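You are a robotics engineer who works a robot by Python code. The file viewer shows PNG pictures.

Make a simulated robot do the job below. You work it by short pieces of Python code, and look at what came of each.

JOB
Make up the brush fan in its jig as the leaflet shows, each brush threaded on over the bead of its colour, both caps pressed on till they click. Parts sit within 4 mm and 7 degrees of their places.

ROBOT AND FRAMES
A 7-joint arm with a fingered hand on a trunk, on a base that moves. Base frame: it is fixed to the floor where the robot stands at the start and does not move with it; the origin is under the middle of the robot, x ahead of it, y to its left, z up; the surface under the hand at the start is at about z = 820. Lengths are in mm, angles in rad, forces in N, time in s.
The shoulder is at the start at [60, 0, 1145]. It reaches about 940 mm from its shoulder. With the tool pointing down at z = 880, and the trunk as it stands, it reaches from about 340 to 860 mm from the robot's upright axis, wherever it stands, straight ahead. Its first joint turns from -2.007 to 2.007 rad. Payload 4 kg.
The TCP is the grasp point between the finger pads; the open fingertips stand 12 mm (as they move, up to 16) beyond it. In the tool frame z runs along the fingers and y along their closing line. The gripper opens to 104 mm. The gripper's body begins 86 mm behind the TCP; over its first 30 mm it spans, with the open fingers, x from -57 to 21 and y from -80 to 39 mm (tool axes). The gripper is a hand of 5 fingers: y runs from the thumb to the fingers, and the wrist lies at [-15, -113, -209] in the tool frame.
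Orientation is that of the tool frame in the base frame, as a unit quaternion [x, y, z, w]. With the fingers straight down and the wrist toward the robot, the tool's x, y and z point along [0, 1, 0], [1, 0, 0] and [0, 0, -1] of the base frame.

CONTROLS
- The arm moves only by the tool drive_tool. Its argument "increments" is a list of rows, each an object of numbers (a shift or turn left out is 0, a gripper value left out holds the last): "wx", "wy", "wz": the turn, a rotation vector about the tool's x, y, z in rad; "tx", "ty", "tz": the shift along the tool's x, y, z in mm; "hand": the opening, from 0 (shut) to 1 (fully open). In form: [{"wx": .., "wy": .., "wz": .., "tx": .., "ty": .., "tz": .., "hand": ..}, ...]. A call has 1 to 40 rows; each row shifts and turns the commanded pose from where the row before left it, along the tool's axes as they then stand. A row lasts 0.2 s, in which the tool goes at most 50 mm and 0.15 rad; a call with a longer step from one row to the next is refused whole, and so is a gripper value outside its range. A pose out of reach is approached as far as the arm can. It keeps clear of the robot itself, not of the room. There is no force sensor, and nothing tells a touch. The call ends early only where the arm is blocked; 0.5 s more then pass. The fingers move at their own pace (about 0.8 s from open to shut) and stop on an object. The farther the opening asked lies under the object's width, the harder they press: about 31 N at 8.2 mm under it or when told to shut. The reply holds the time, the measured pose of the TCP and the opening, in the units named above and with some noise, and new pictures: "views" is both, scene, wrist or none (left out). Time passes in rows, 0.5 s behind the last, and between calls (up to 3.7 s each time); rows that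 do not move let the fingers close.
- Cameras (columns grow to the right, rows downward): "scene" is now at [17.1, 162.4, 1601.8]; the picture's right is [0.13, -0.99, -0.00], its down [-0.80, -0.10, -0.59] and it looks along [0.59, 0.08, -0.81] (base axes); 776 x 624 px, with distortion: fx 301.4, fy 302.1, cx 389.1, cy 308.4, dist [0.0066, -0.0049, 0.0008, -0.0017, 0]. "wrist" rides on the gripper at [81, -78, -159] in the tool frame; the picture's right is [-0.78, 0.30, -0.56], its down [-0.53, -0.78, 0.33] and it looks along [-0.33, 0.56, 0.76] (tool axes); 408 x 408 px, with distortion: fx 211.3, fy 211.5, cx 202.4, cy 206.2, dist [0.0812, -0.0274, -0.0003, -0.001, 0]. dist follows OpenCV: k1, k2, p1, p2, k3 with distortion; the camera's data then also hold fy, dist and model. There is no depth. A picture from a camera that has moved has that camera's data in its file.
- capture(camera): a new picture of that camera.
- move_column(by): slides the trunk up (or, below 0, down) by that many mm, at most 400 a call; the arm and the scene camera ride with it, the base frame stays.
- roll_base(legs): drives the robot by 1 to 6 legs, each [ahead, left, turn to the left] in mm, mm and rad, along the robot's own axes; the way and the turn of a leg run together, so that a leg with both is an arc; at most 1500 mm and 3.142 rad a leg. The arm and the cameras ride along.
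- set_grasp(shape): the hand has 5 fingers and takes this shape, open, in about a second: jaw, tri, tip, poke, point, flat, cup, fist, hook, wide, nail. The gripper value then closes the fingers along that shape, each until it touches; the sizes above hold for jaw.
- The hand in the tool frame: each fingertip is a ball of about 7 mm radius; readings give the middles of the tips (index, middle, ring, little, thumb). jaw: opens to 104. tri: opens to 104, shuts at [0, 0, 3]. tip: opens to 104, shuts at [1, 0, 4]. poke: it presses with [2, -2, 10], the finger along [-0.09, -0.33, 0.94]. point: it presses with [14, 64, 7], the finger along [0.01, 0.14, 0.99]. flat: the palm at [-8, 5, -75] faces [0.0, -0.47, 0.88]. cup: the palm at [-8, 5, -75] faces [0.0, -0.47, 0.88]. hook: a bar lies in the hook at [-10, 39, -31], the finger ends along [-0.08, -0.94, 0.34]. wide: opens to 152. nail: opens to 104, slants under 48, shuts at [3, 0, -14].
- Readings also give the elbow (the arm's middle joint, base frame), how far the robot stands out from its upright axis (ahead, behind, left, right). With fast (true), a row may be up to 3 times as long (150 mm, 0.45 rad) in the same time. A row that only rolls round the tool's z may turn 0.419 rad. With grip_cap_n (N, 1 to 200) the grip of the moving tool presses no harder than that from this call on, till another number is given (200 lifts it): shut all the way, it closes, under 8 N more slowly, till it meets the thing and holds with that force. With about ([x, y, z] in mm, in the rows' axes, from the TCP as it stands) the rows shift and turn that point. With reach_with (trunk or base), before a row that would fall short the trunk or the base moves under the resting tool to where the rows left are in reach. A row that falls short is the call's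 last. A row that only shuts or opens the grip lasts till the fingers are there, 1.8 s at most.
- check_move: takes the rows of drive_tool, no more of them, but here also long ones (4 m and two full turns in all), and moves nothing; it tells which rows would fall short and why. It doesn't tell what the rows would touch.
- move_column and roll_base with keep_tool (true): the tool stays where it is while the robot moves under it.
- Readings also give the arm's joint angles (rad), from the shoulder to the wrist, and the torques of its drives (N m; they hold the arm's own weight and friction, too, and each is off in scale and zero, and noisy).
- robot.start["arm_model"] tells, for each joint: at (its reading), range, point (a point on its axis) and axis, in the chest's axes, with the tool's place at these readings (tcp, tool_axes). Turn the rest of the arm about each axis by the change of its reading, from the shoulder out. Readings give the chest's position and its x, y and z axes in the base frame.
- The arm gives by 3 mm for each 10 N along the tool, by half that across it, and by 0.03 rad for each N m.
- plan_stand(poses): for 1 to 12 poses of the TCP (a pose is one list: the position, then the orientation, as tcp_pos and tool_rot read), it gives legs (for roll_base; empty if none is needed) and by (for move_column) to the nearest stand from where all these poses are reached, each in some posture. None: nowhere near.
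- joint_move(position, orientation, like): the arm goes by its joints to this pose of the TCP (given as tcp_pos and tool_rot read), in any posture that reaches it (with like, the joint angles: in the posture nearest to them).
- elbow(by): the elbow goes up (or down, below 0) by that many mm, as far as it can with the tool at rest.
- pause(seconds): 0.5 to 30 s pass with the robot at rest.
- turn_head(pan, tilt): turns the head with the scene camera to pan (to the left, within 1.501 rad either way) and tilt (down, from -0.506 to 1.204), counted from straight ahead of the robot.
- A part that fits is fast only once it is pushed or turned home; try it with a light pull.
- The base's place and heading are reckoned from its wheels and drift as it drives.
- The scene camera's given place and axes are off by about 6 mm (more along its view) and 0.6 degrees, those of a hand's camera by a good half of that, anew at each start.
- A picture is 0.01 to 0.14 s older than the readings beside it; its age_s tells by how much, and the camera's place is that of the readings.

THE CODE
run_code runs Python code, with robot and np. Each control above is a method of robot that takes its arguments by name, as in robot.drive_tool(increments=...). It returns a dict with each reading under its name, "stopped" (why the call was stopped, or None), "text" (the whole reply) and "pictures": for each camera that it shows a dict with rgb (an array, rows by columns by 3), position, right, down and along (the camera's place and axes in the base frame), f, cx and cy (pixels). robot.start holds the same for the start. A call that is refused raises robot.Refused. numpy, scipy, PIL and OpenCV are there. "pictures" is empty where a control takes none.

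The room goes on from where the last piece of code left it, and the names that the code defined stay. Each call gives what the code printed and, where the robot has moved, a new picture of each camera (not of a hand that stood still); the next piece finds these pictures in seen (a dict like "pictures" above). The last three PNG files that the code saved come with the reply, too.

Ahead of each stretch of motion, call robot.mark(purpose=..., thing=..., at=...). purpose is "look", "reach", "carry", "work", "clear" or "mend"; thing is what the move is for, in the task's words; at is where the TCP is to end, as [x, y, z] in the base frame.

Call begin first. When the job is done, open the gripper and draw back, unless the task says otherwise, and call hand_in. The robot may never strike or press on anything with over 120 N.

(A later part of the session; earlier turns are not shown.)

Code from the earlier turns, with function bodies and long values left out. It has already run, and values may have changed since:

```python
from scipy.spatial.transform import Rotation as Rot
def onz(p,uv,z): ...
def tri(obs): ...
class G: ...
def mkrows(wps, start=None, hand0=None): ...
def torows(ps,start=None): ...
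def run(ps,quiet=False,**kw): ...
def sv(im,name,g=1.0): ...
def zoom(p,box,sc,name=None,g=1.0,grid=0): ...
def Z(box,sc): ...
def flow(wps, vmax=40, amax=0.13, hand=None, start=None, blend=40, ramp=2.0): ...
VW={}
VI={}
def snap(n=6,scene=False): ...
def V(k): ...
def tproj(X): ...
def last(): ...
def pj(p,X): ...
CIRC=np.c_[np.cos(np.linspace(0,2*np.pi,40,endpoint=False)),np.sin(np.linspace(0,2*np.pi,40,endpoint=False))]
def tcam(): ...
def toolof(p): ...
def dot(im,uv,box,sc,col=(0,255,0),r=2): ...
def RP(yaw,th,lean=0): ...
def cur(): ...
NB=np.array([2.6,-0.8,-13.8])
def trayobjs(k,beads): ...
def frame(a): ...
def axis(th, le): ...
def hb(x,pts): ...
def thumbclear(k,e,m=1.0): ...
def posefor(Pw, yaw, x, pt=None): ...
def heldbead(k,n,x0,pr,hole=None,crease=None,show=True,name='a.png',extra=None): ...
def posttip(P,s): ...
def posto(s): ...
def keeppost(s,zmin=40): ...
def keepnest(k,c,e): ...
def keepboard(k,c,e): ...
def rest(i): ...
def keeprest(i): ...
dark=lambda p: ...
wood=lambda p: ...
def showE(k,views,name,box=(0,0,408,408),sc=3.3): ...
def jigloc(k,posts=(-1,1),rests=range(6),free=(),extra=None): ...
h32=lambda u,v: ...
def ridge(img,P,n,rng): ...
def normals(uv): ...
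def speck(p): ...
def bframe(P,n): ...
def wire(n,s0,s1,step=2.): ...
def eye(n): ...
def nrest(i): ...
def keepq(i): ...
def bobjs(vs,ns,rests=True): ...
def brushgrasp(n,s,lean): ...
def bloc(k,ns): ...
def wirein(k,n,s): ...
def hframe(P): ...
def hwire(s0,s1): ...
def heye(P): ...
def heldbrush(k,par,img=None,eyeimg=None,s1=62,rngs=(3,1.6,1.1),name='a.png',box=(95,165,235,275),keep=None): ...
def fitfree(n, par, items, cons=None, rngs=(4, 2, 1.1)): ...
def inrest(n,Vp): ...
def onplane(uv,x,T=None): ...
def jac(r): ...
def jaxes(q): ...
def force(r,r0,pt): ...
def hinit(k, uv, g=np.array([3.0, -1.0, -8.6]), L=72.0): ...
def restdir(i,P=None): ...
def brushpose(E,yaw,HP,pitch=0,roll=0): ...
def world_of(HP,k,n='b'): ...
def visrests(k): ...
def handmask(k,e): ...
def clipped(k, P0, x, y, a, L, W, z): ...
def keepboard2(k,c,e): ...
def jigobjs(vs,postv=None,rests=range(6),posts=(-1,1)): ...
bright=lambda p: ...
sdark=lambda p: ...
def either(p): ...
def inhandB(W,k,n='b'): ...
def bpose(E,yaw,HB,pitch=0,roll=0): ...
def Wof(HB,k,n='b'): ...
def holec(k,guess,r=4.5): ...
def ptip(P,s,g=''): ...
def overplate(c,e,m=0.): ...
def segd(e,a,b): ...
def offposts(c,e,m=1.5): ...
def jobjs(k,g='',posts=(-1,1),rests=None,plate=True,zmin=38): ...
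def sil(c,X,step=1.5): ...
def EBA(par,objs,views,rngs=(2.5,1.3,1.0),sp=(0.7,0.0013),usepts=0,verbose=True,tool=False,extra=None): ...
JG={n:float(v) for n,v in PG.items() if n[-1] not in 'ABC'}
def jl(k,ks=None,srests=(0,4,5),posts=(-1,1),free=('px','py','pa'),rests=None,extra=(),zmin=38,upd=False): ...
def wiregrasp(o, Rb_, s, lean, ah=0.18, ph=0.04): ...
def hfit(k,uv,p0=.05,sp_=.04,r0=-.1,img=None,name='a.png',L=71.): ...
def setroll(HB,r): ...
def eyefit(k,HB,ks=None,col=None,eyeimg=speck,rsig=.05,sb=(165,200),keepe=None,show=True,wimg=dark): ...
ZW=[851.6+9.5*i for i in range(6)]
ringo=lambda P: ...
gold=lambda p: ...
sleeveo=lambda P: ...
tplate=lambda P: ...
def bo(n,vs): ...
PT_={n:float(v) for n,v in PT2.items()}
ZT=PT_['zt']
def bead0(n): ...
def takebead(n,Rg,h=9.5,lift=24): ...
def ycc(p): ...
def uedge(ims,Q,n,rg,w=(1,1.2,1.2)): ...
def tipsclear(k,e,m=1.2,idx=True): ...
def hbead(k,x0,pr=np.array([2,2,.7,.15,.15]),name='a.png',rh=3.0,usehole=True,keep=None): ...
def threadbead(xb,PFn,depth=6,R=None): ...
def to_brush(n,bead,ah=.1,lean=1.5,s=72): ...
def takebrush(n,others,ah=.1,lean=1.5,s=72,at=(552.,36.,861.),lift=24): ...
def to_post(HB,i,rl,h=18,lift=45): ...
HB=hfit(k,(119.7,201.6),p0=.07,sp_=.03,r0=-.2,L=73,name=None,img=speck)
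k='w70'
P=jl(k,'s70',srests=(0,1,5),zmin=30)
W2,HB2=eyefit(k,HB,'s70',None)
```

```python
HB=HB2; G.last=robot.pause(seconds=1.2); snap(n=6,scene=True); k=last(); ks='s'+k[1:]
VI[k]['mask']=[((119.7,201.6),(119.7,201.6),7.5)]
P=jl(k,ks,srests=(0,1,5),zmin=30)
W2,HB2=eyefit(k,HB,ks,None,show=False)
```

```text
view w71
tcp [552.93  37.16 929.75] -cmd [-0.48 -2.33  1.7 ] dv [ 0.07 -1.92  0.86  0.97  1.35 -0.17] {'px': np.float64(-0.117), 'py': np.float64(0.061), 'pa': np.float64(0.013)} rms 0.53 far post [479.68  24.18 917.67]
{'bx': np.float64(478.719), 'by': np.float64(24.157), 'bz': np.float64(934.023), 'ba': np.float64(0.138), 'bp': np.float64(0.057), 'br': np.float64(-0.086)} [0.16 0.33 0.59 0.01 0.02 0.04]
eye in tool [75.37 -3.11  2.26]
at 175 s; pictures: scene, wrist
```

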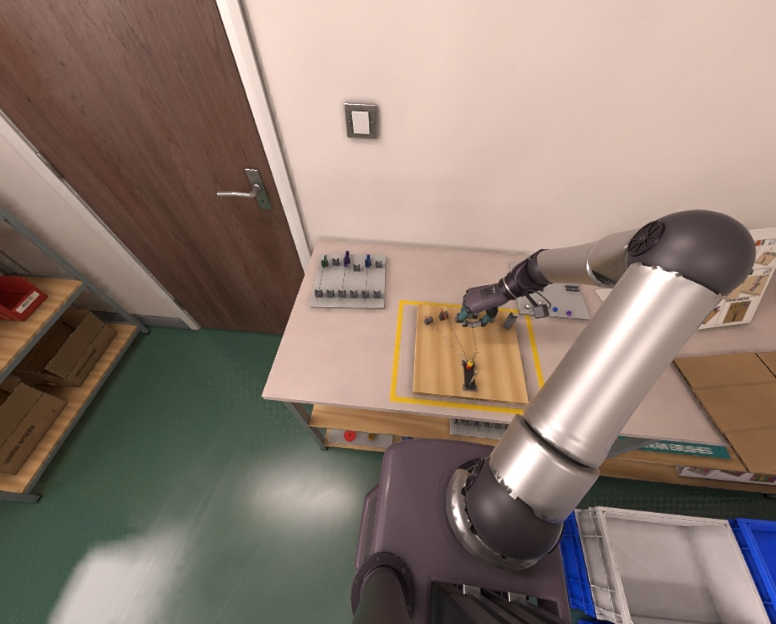

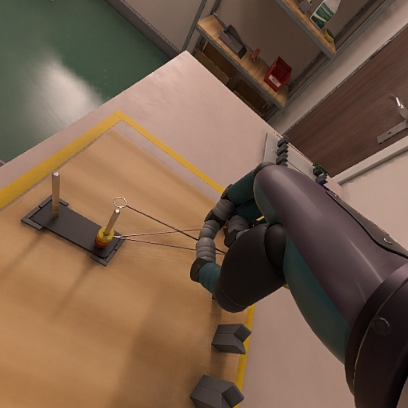

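```python
HB=((HB[0]+HB2[0])/2,Rot.from_matrix([HB[1],HB2[1]]).mean().as_matrix())
JG.update({n:P[n] for n in ('px','py','pa')}); PFn=posttip(JG,1)
def threadeye(i,HB,rl,depth=9):
    cur(); ya_=restdir(i,PFn); a=bpose(PFn+[0,0,7],ya_,HB,roll=rl); b=bpose(PFn+[0,0,-depth],ya_,HB,roll=rl)
    run(flow([a],vmax=6,ramp=1.5)+mkrows([(b[0],b[1],None,3.3)],start=a))
    snap(n=4,scene=True); k=last(); c=tproj(HB[0])[0]
    box=(int(c[0])-45,int(c[1])-35,int(c[0])+45,int(c[1])+55); im=zoom(VW[k],box,12,None,1.5,10); dot(im,tproj(HB[0]+np.c_[CIRC*4.25,np.zeros(40)][::3]@HB[1].T),box,12,r=1); sv(im,'a.png')
    VI[k]['mask']=[(c,c,10)]; P=jl(k,posts=(-1,)); p,R=toolof(V(k)); print('eye',p+R@HB[0],'post',PFn)
threadeye(2,HB,-.1)
```

```text
t 177.5 stop None tcp [555.7, 42.3, 898.8] gap 0.0 q [0.483, 0.902, 0.319, 1.595, 0.414, 1.103, -2.176] tq [-0.38, -25.82, 2.11, -3.08, 0.63, 0.58, -0.04]
   meas-cmd [ 2.38  3.58 -2.1 ] rot [ 0.35 -3.51  1.29] mrad; chest [82.2, 43.1, 1146.3]
view w72
tcp [553.65  40.06 898.91] -cmd [ 0.33  1.34 -1.99] dv [ 0.68 -0.32  0.72  0.38 -0.1  -0.68] {'px': np.float64(0.098), 'py': np.float64(0.063), 'pa': np.float64(-0.001)} rms 0.35 far post [479.78  24.23 917.67]
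eye [479.98  25.6  906.51] post [479.68  24.18 917.67]
at 178 s; pictures: scene, wrist, a.png
```

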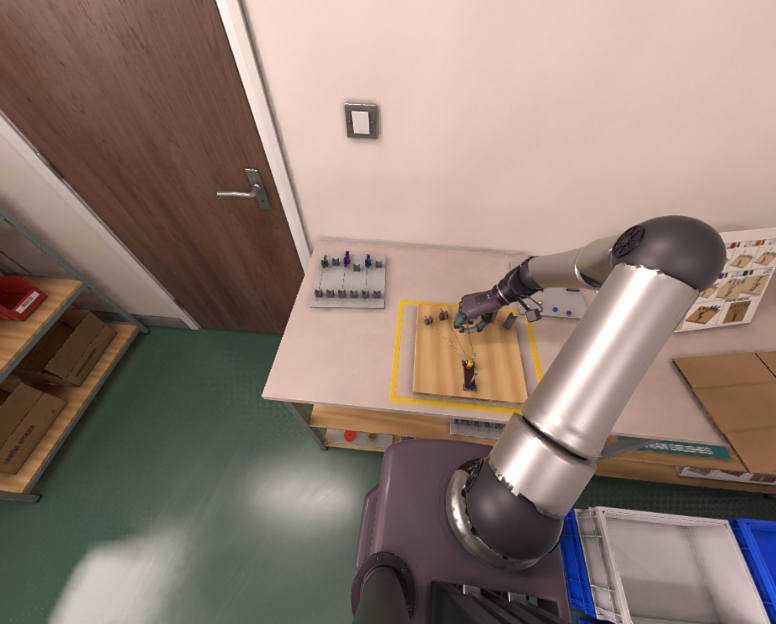

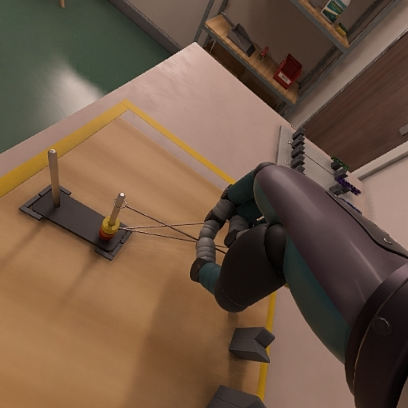

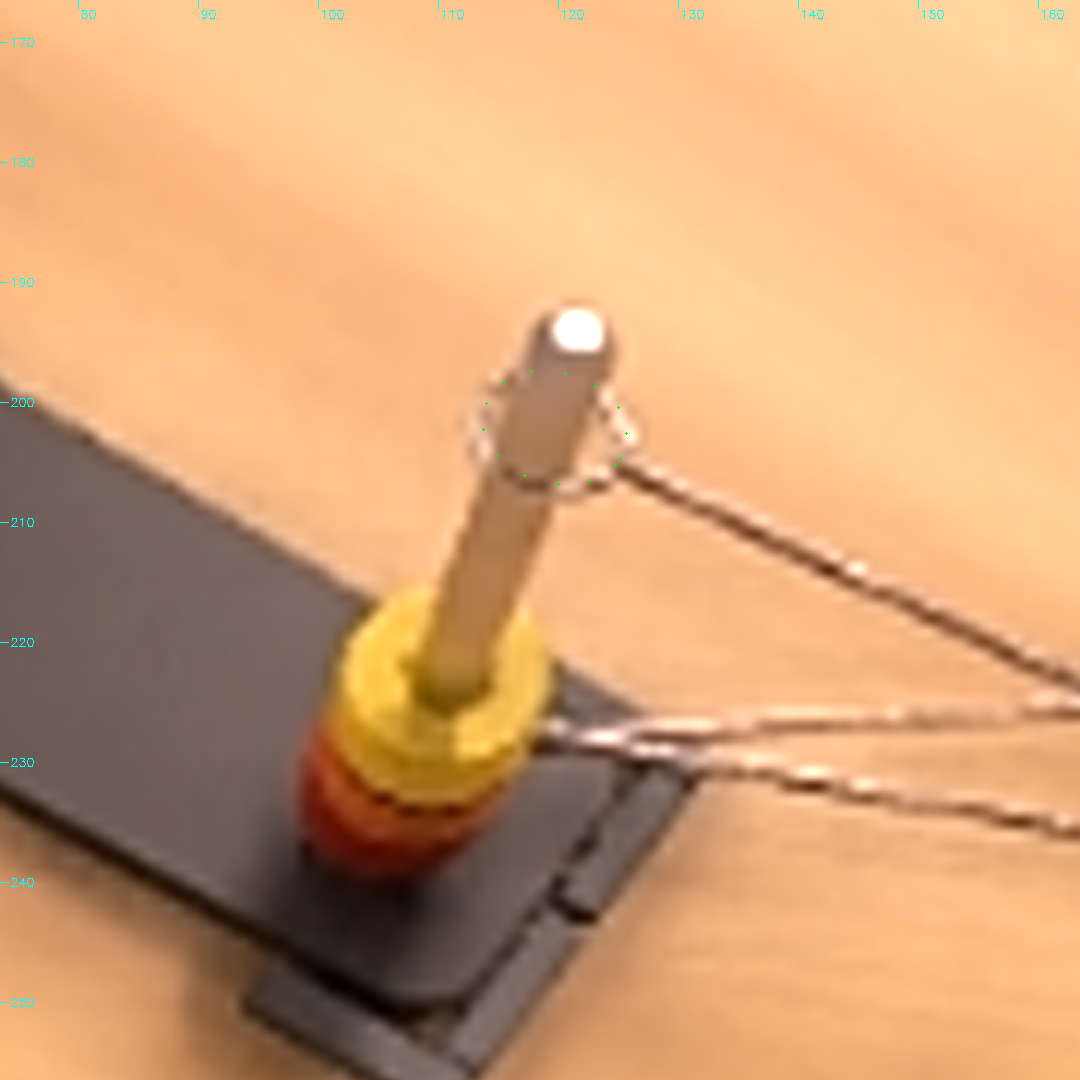

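```python
def half(al=.5):
    p,R=toolof(V(last())); G.cp=G.cp+al*(p-G.cp); G.cR=Rot.from_rotvec(al*Rot.from_matrix(R@G.cR.T).as_rotvec()).as_matrix()@G.cR
def seat(i,HB,rl,up=1.0):
    r0=G.last; a=bpose([PFn[0],PFn[1],ZW[i]+up],restdir(i,PFn),HB,roll=rl)
    run(flow([a],vmax=9,ramp=2.5))
    snap(n=6,scene=True); k=last(); print(force(G.last,r0,(3,0,-8))); c=tproj(HB[0])[0]
    box=(50,int(c[1])-70,250,int(c[1])+90); im=zoom(VW[k],box,7,None,1.5,10); dot(im,tproj(HB[0]+np.c_[CIRC*4.25,np.zeros(40)][::3]@HB[1].T),box,7,r=1); sv(im,'a.png')
    U=pj(V('s'+k[1:]),[[560,25,860.]])[0].astype(int); zoom(VW['s'+k[1:]],(U[0]-60,U[1]-50,U[0]+60,U[1]+55),10,'b.png',1.2,10)
    VI[k]['mask']=[(c,c,14)]; P=jl(k,posts=(-1,)); p,R=toolof(V(k)); print('eye',p+R@HB[0])
half(.85); seat(2,HB,-.1)
```

```text
t 179.2 stop None tcp [554.4, 39.6, 864.3] gap 0.0 q [0.468, 0.974, 0.293, 1.576, 0.417, 1.054, -2.213] tq [-0.39, -27.88, 1.83, -2.78, 0.61, 0.77, -0.05]
   meas-cmd [1.08 0.88 0.47] rot [-7.89 -2.04 -0.1 ] mrad; chest [83.1, 43.3, 1144.5]
view w73
(array([ 0.34,  1.05, -2.3 ]), 5.741065416635551)
tcp [553.54  37.61 864.25] -cmd [ 0.22 -1.11  0.42] dv [-0.67 -0.36  0.51  1.26  2.12 -0.08] {'px': np.float64(0.021), 'py': np.float64(0.102), 'pa': np.float64(-0.001)} rms 0.30 far post [479.7   24.26 917.67]
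eye [479.87  23.23 871.98]
at 179 s; pictures: scene, wrist, a.png, b.png
```

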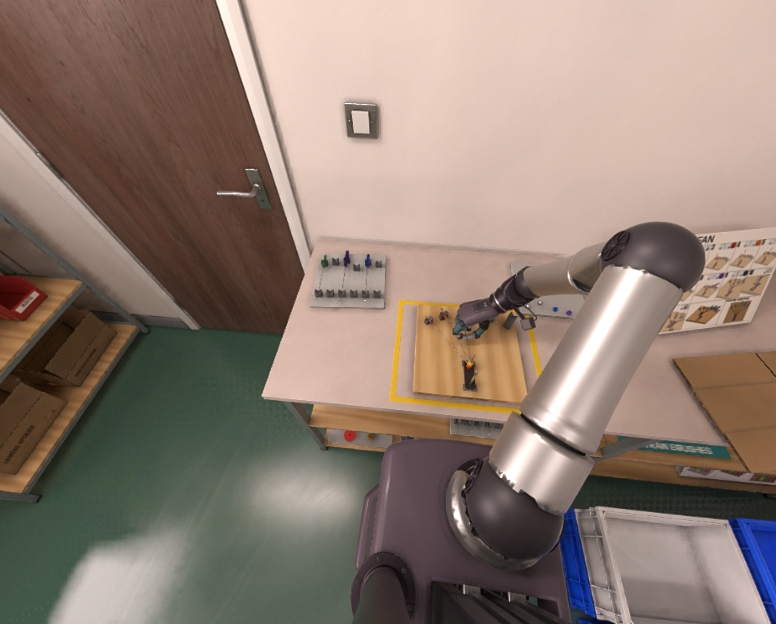

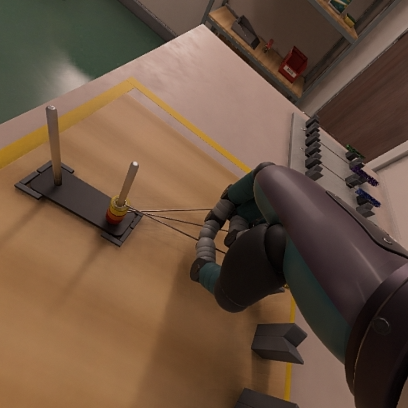

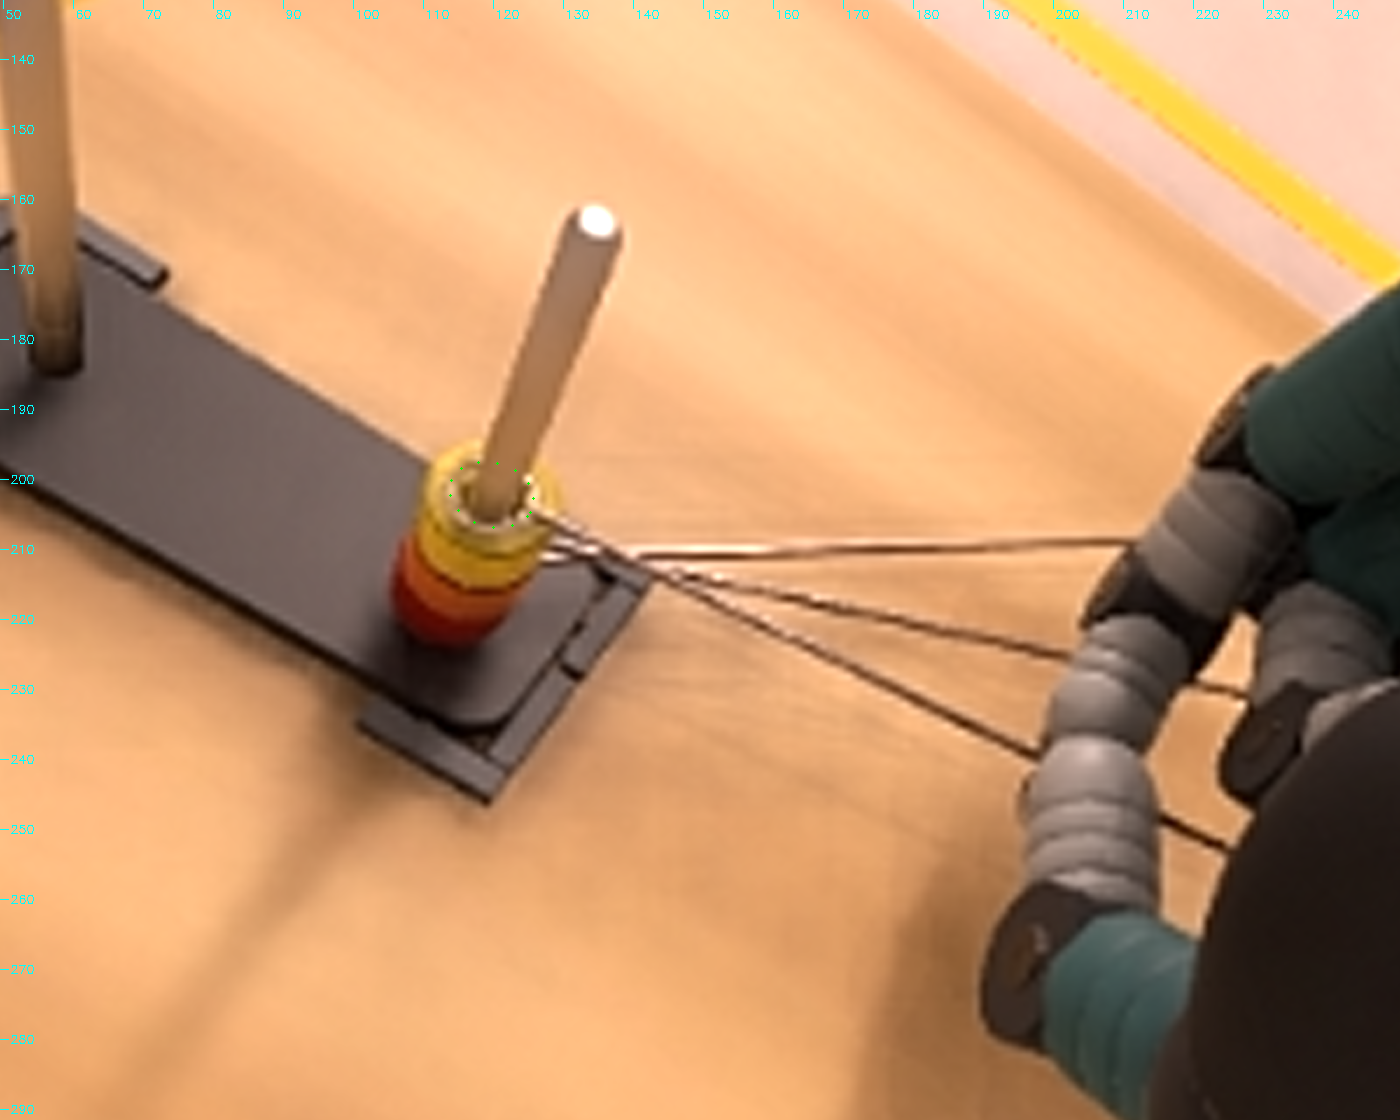

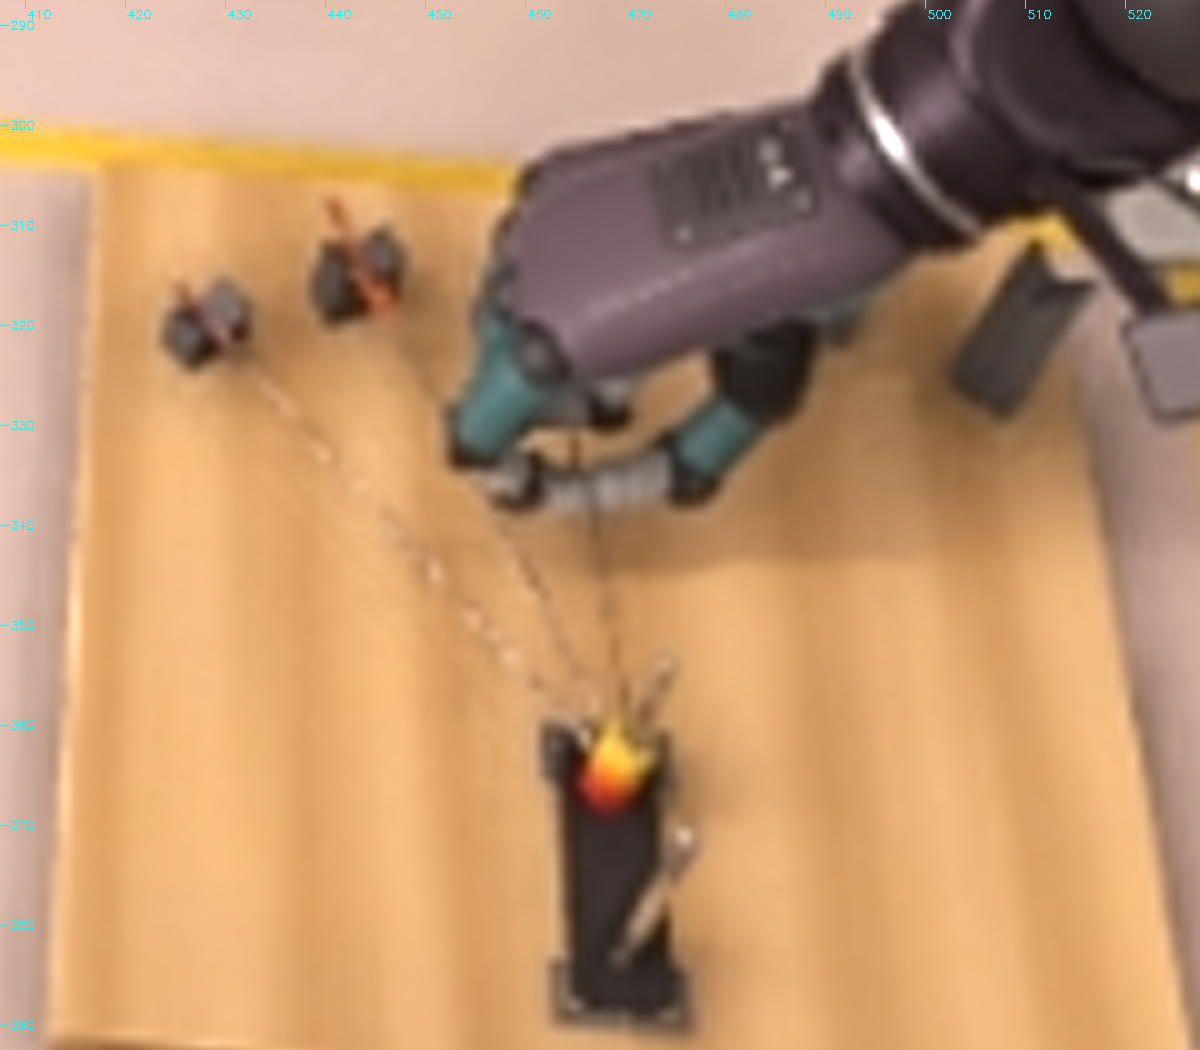

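```python
print([(k,VI[k]['stand'],np.round(VW[k]['position'])) for k in VW if k[0]=='s'][:12])
LE=np.array([[652,-449,822.],[796,-410,1080]])
ims=[]
for k in [[k for k in VW if k[0]=='s' and VI[k]['stand']==s_][0] for s_ in (0,1)]+['s52']:
    U=pj(V(k),LE); c=U.mean(0); box=(int(c[0])-110,int(c[1])-80,int(c[0])+50,int(c[1])+80); im=zoom(VW[k],box,3.3,None,1,20)
    dot(im,np.r_[U,pj(V(k),[[PT_['sx'],PT_['sy'],ZT+65],bead0('green')])],box,3.3,r=3); ims.append(im)
sv(np.hstack(ims),'a.png')
for k in ['w23','w24','w29']:
    print(k,pj(V(k),[[PT_['sx'],PT_['sy'],ZT+h] for h in (55,60,65)]))
box=(130,240,215,300); im=zoom(VW['w23'],box,14,None,1.3,10)
for h in (0,58,62,66): dot(im,pj(V('w23'),np.c_[CIRC*6,np.full(40,h)][::2]+[PT_['sx'],PT_['sy'],ZT]),box,14,r=1)
sv(im,'b.png')
```

```text
[('s0', 0, array([  17.,  162., 1602.])), ('s1', 1, array([  62.,   53., 1602.])), ('s4', 1, array([  64.,   54., 1601.])), ('s12', 2, array([ 101.,  212., 1602.])), ('s13', 2, array([  98.,  206., 1602.])), ('s14', 2, array([  98.,  205., 1603.])), ('s19', 2, array([  98.,  205., 1602.])), ('s24', 2, array([ 101.,  205., 1603.])), ('s29', 2, array([  99.,  206., 1602.])), ('s32', 2, array([  98.,  206., 1603.])), ('s33', 2, array([ 100.,  208., 1602.])), ('s34', 2, array([ 101.,  208., 1602.]))]
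w23 [[183.96 268.35]
 [187.93 269.07]
 [191.97 269.81]]
w24 [[201.53 270.66]
 [206.27 271.53]
 [211.12 272.44]]
w29 [[252.87 209.41]
 [254.43 209.39]
 [256.   209.36]]
at 179 s; pictures: a.png, b.png
```

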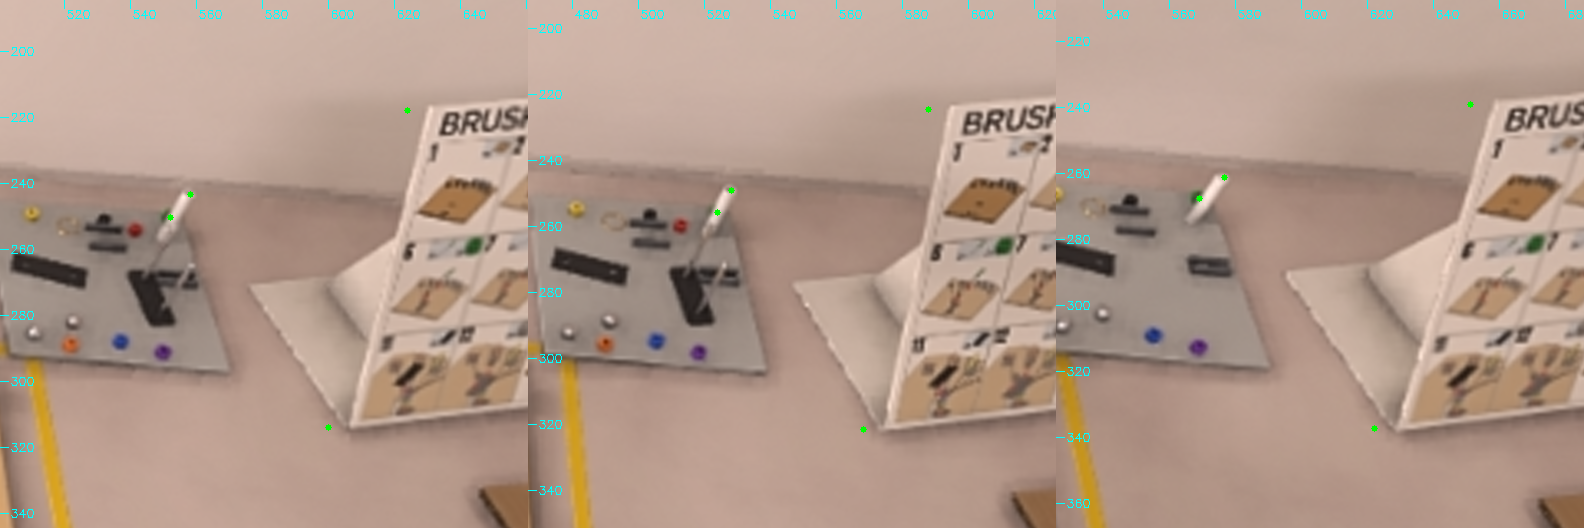

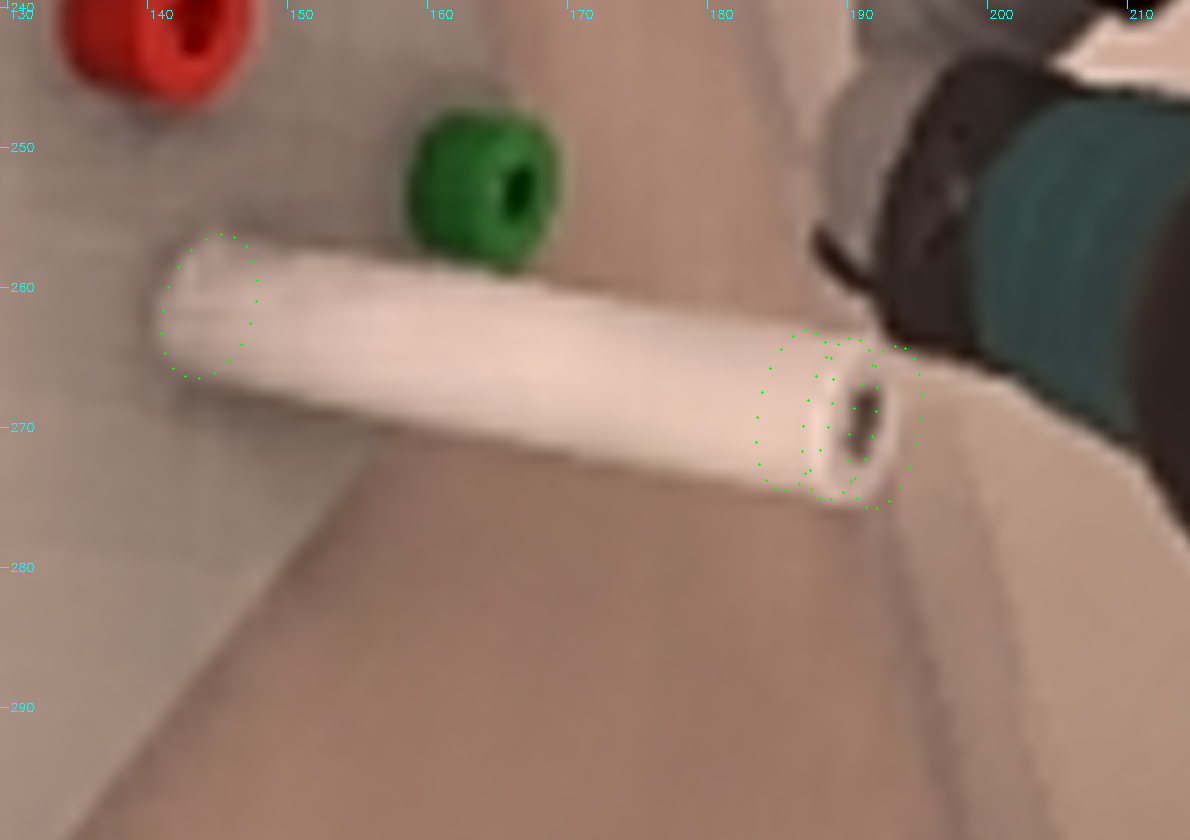

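```python
kk=['s0','s1','s52']; obs=[]
pix={'s0':[(350,430),(429,106)],'s1':[(884-528,431),(949-528,105)],'s52':[(1397-1056,432),(1495-1056,101)]}
L2=[]
for j in (0,1):
    ob=[]
    for k in kk:
        c=pj(V(k),LE).mean(0); box=(int(c[0])-110,int(c[1])-80,int(c[0])+50,int(c[1])+80); ob.append((V(k),Z(box,3.3)(*pix[k][j])))
    print([o[1] for o in ob]); L2.append(tri(ob)); print(L2[-1])
print(onz(V('s52'),ob[2][1]*0+Z((int(pj(V('s52'),LE).mean(0)[0])-110,int(pj(V('s52'),LE).mean(0)[1])-80),3.3)(*pix['s52'][0]),821))
# thumb silhouette in wrist view with the hand at 0.24
zoom(VW['w59'],(175,160,310,325),8,'a.png',1.9,10)
```

```text
[array([606.71, 314.95]), array([574.53, 322.26]), array([628.98, 338.56])]
(array([ 648.89, -467.58,  824.35]), [array([-0.19, -0.17]), array([0.09, 0.23]), array([ 0.11, -0.05])])
[array([630.65, 216.77]), array([594.23, 223.47]), array([658.68, 238.26])]
(array([ 789.63, -420.31, 1089.58]), [array([ 0.  , -0.02]), array([ 0.01, -0.01]), array([-0.02,  0.03])])
[ 650.99 -470.03  821.  ]
at 179 s; pictures: a.png
```

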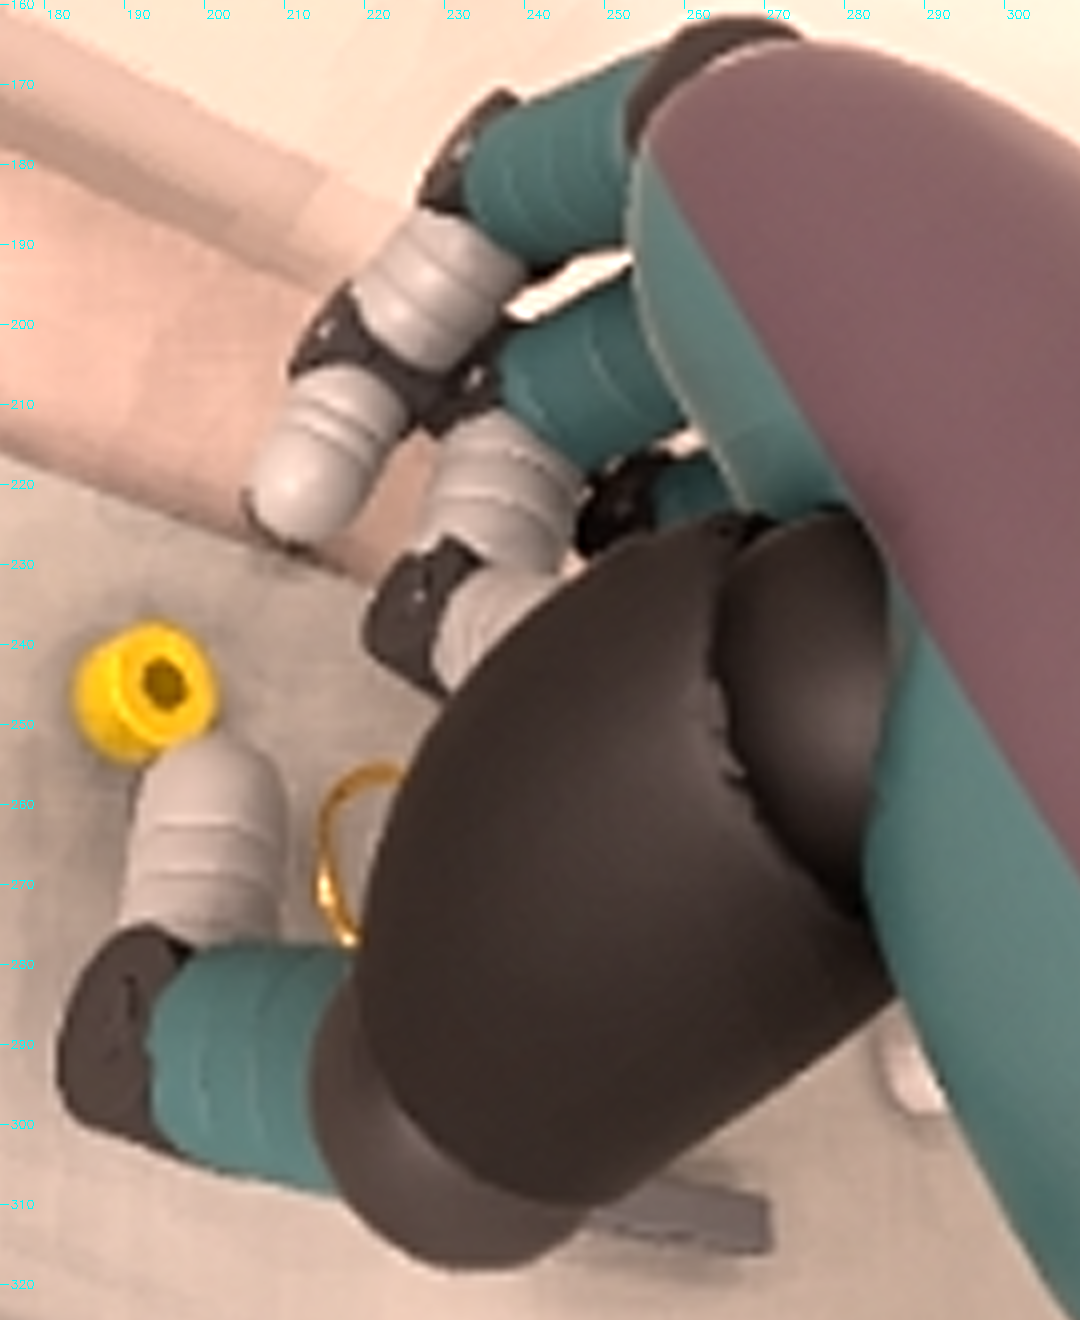

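```python
def ell(P,g=''):
    a=np.array([P['ax'],P['ay'],P['az']]); b=np.array([P['bx'],P['by'],P['bz']]); u=(b-a)/np.linalg.norm(b-a); F=frame(u)
    return (SPH2*[P['er'],P['er'],P['el']])@F.T+a+(b-a)*P['et']
th_,ph_=np.meshgrid(np.linspace(0,np.pi,25),np.linspace(0,2*np.pi,40,endpoint=False)); SPH2=np.c_[(np.sin(th_)*np.cos(ph_)).ravel(),(np.sin(th_)*np.sin(ph_)).ravel(),np.cos(th_).ravel()]
T=tcam(); ims=[]
for kw,ks in [('w47','s47'),('w50','s50'),('w56','s56'),('w61','s61')]:
    p,R=toolof(V(kw)); c=pj(V(ks),p+R@[0,-35,-55])[0]; box=(int(c[0])-22,int(c[1])-22,int(c[0])+22,int(c[1])+22); im=zoom(VW[ks],box,17,None,1.7,10)
    for x0,col in [(3,(0,255,0)),(-5,(0,255,255)),(11,(255,0,255))]:
        m=onplane((233,298) if kw=='w47' else (234,294),x0); rr=20.5/211*((m-T['position'])@T['along'])*.88
        if kw=='w47': print(x0,m,rr,onplane((252,268),x0))
        Q,_,_,_=sil(V(ks),(SPH2*rr+m)@R.T+p,1.2); dot(im,Q,box,17,col,2)
    ims.append(im)
sv(np.vstack([np.hstack(ims[:2]),np.hstack(ims[2:])]),'a.png')
```

```text
3 [  3.   -47.85 -62.14] 9.698089719664077 [  3.   -32.42 -72.62]
-5 [ -5.   -44.75 -52.33] 10.71392514993368 [ -5.   -27.71 -63.91]
11 [ 11.   -50.95 -71.95] 8.682254289394473 [ 11.   -37.13 -81.34]
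at 179 s; pictures: a.png
```

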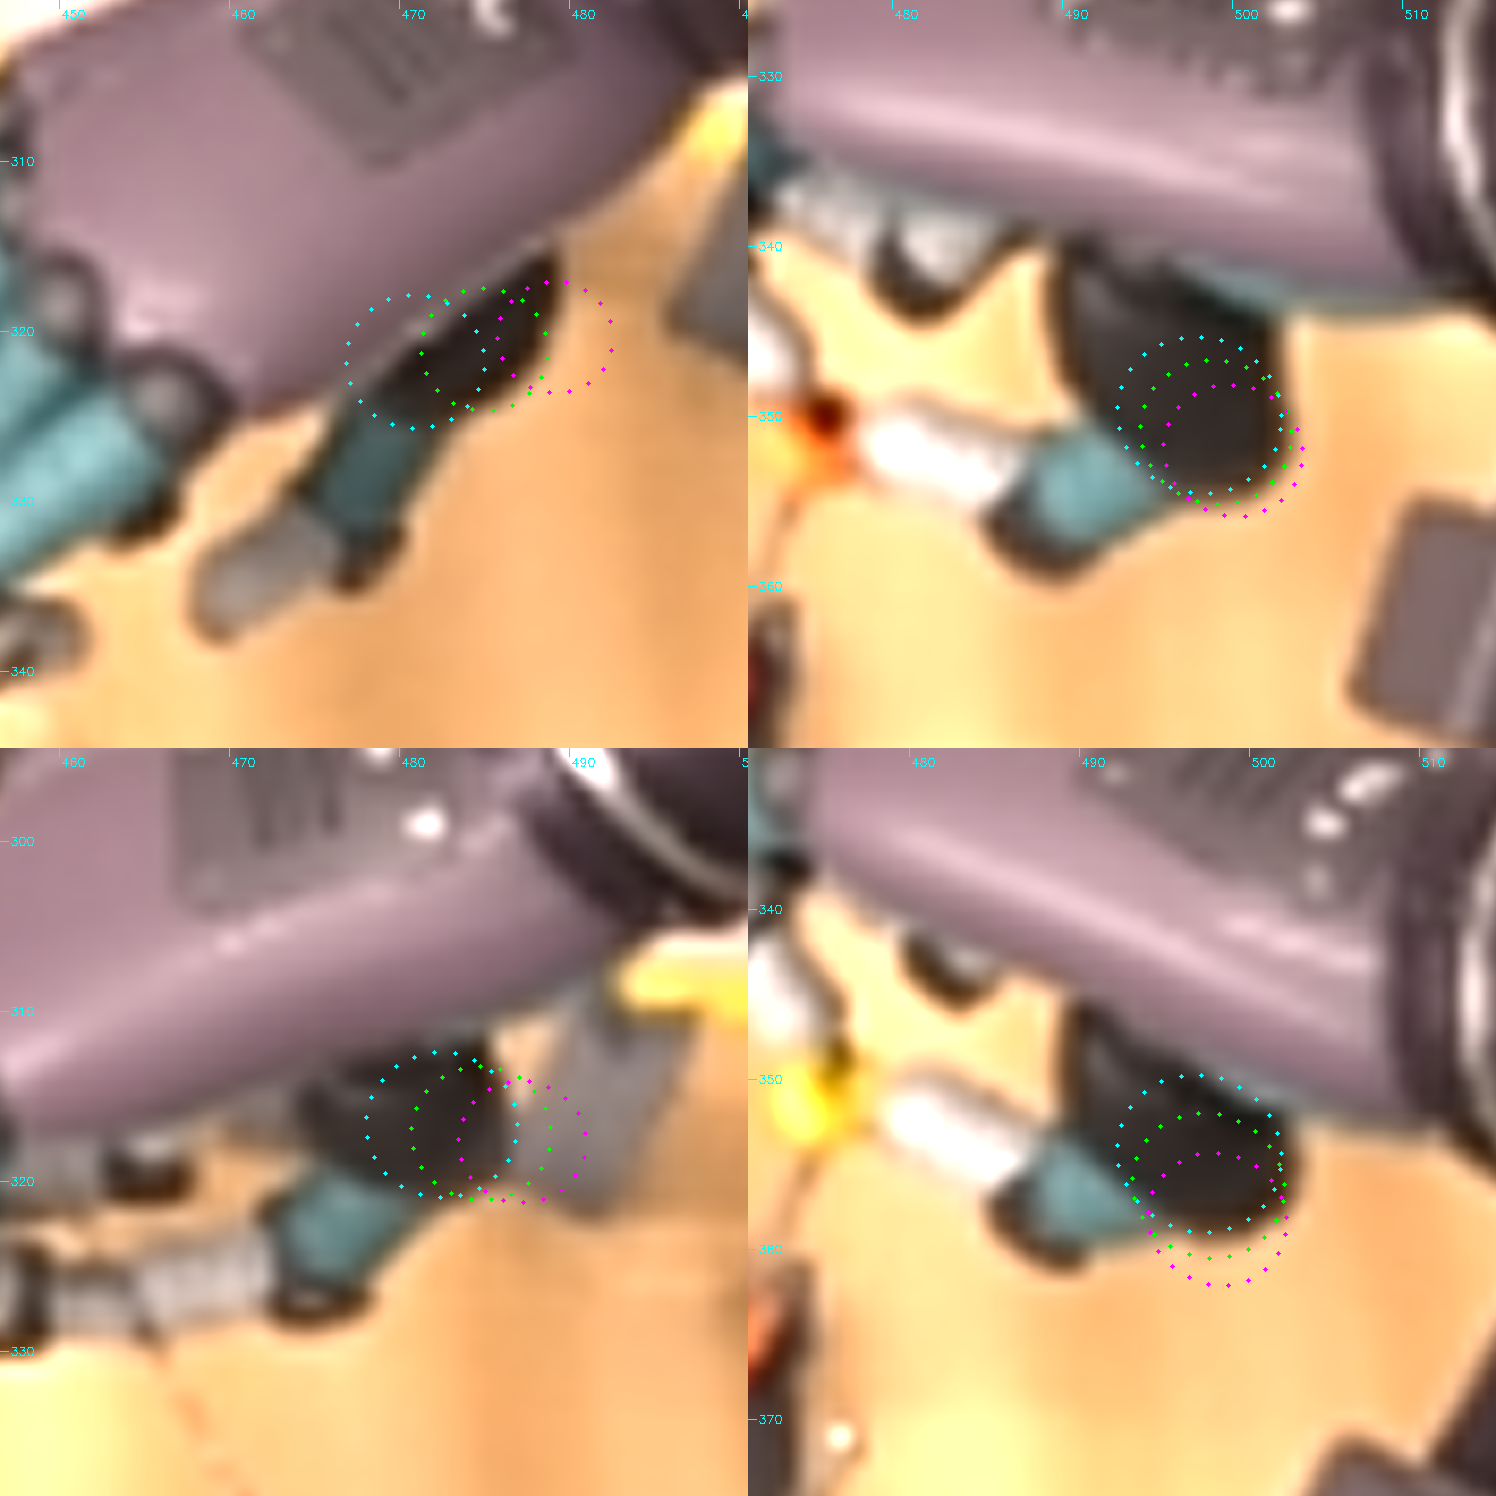

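```python
ims=[]
for k in ['w59','w24','w25']:
    im=zoom(VW[k],(0,0,260,408),2.1,None,1.5,20); c=V(k)
    for X,col in [([965,820],(0,255,0)),([985,820],(255,0,255)),([1005,820],(0,255,255))]:
        Y=np.array([[X[0]+.033*(-y-200),y,X[1]] for y in np.arange(-380,100,6.)]); d=Y-c['position']; Y=Y[(d@c['along'])/np.linalg.norm(d,axis=1)>.6]; dot(im,pj(c,Y),(0,0),2.1,col,1)
    ims.append(im)
sv(np.hstack(ims),'a.png')
c=V('w59'); print(onz(c,np.array([(2,94),(215,195),(2,89),(208,188),(2,77.5),(213,182.5)]),820))
zoom(VW['w59'],(0,60,120,160),9,'b.png',1.7,10)
```

```text
[[ 970.66  -24.02  820.  ]
 [ 979.59 -220.32  820.  ]
 [ 974.81  -22.22  820.  ]
 [ 984.36 -209.06  820.  ]
 [ 984.59  -17.95  820.  ]
 [ 996.48 -216.    820.  ]]
at 179 s; pictures: a.png, b.png
```

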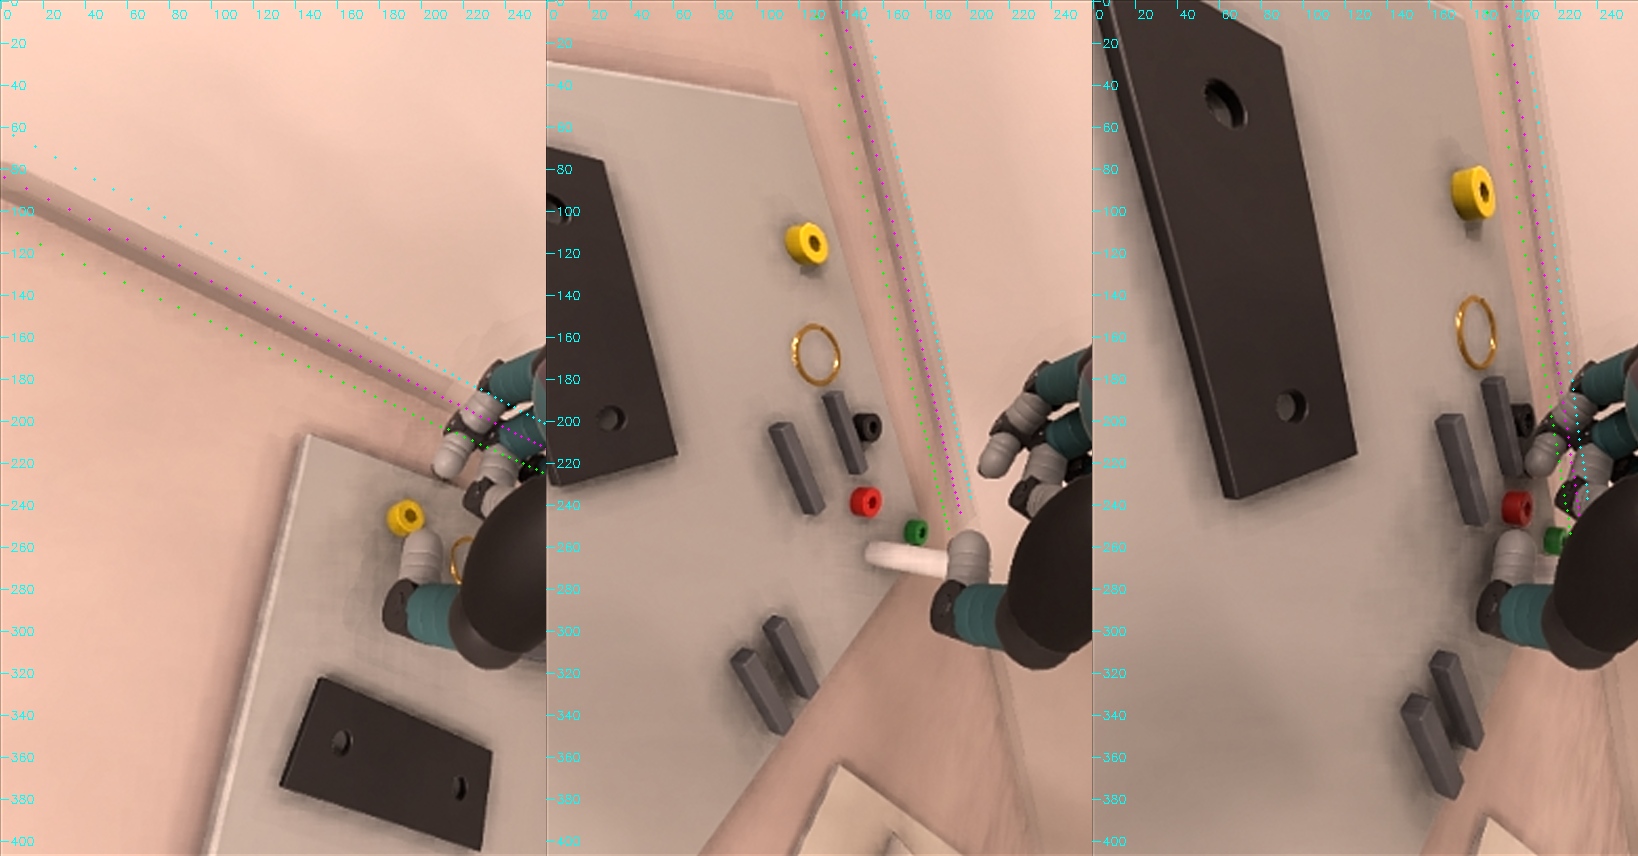

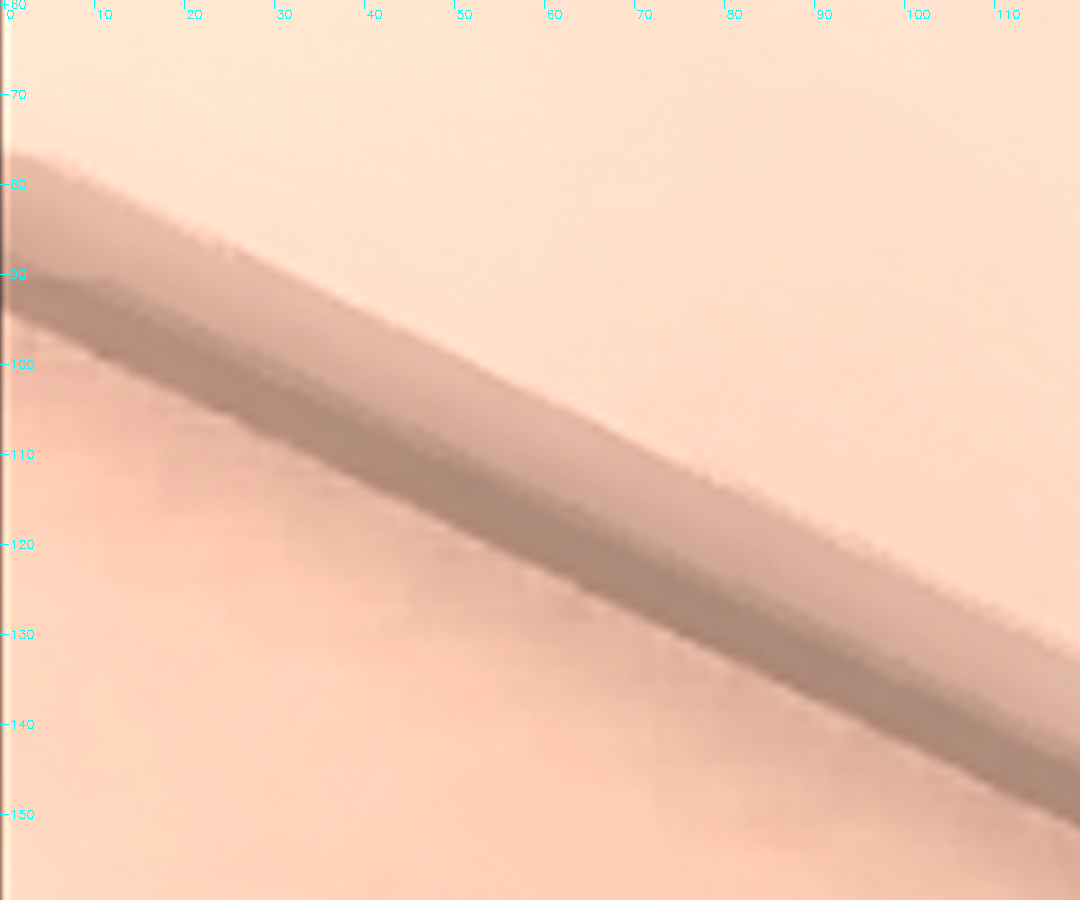

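```python
cur()
NPg=np.array([4.0,-.5,-8.5])
def gpose(hd,lean,h=9.8):
    R=RP(np.radians(hd),0,np.radians(lean)); q=bead0('green')-R@NPg; q[2]=ZT+h-(R@NB)[2]; return q,R
LE=np.array([[650,-469,822.],[790,-420,1090]])
def segseg(a,b,c,d):
    t=np.linspace(0,1,80)[:,None]; return np.linalg.norm((a+(b-a)*t)[:,None]-(c+(d-c)*t)[None],axis=2).min()
for hd,lean in [(11,5),(13,5),(13,4),(15,5)]:
    q,R=gpose(hd,lean); w=q+R@[-15,-113.6,-209.2]; sh=np.array([147.5,-198,1145])
    sl=[R.T@(np.array([PT_['sx'],PT_['sy'],ZT+h])-q) for h in (12,64)]
    print(hd,lean,'tcp',q,'wrist',w,'reach %.0f'%np.linalg.norm(w-sh),'leaflet %.0f'%segseg(w,sh,*LE),'sleeve',sl)
    print('   ',robot.check_move(increments=torows([(q+[-6,240,100],R,.24),(q+[-6,240,0],R,.24)]))['text'][:120])
ks='s73'; im=zoom(VW[ks],(280,330,776,624),3,None,1.3,50)
for bx,by,col in [(82,43,(0,255,0)),(88,-198,(255,0,255)),(72,200,(0,255,255))]:
    for z in (100,300): dot(im,pj(V(ks),np.array([[bx+276,by+t,z] for t in np.arange(-276,277,12.)]+[[bx+t,by+s*276,z] for t in np.arange(-100,277,12.) for s in(-1,1)])),(280,330),3,col,1)
sv(im,'a.png')
```

```text
11 5 tcp [ 921.38 -346.27  825.1 ] wrist [ 795.26 -386.07 1023.6 ] reach 685 leaflet 52 sleeve [array([ 21.32, -28.36, -18.42]), array([ 21.32, -23.83, -70.22])]
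    every row is in reach
fingertips at the last pose, as now bent (base frame): [[918.0, -99.0, 840.0], [910.0, -114.0, 881
13 5 tcp [ 921.51 -346.2   825.1 ] wrist [ 796.85 -390.38 1023.6 ] reach 688 leaflet 48 sleeve [array([ 22.31, -27.74, -18.37]), array([ 22.31, -23.21, -70.17])]
    every row is in reach
fingertips at the last pose, as now bent (base frame): [[918.0, -99.0, 840.0], [911.0, -114.0, 881
13 4 tcp [ 921.36 -346.24  825.07] wrist [ 800.1  -389.63 1025.83] reach 691 leaflet 49 sleeve [array([ 22.31, -27.91, -17.9 ]), array([ 22.31, -24.28, -69.77])]
    every row is in reach
fingertips at the last pose, as now bent (base frame): [[918.0, -99.0, 839.0], [911.0, -114.0, 881
15 5 tcp [ 921.63 -346.13  825.1 ] wrist [ 798.59 -394.62 1023.6 ] reach 691 leaflet 45 sleeve [array([ 23.28, -27.09, -18.31]), array([ 23.28, -22.55, -70.11])]
    every row is in reach
fingertips at the last pose, as now bent (base frame): [[918.0, -98.0, 840.0], [911.0, -114.0, 881
at 179 s; pictures: scene, wrist, a.png
```

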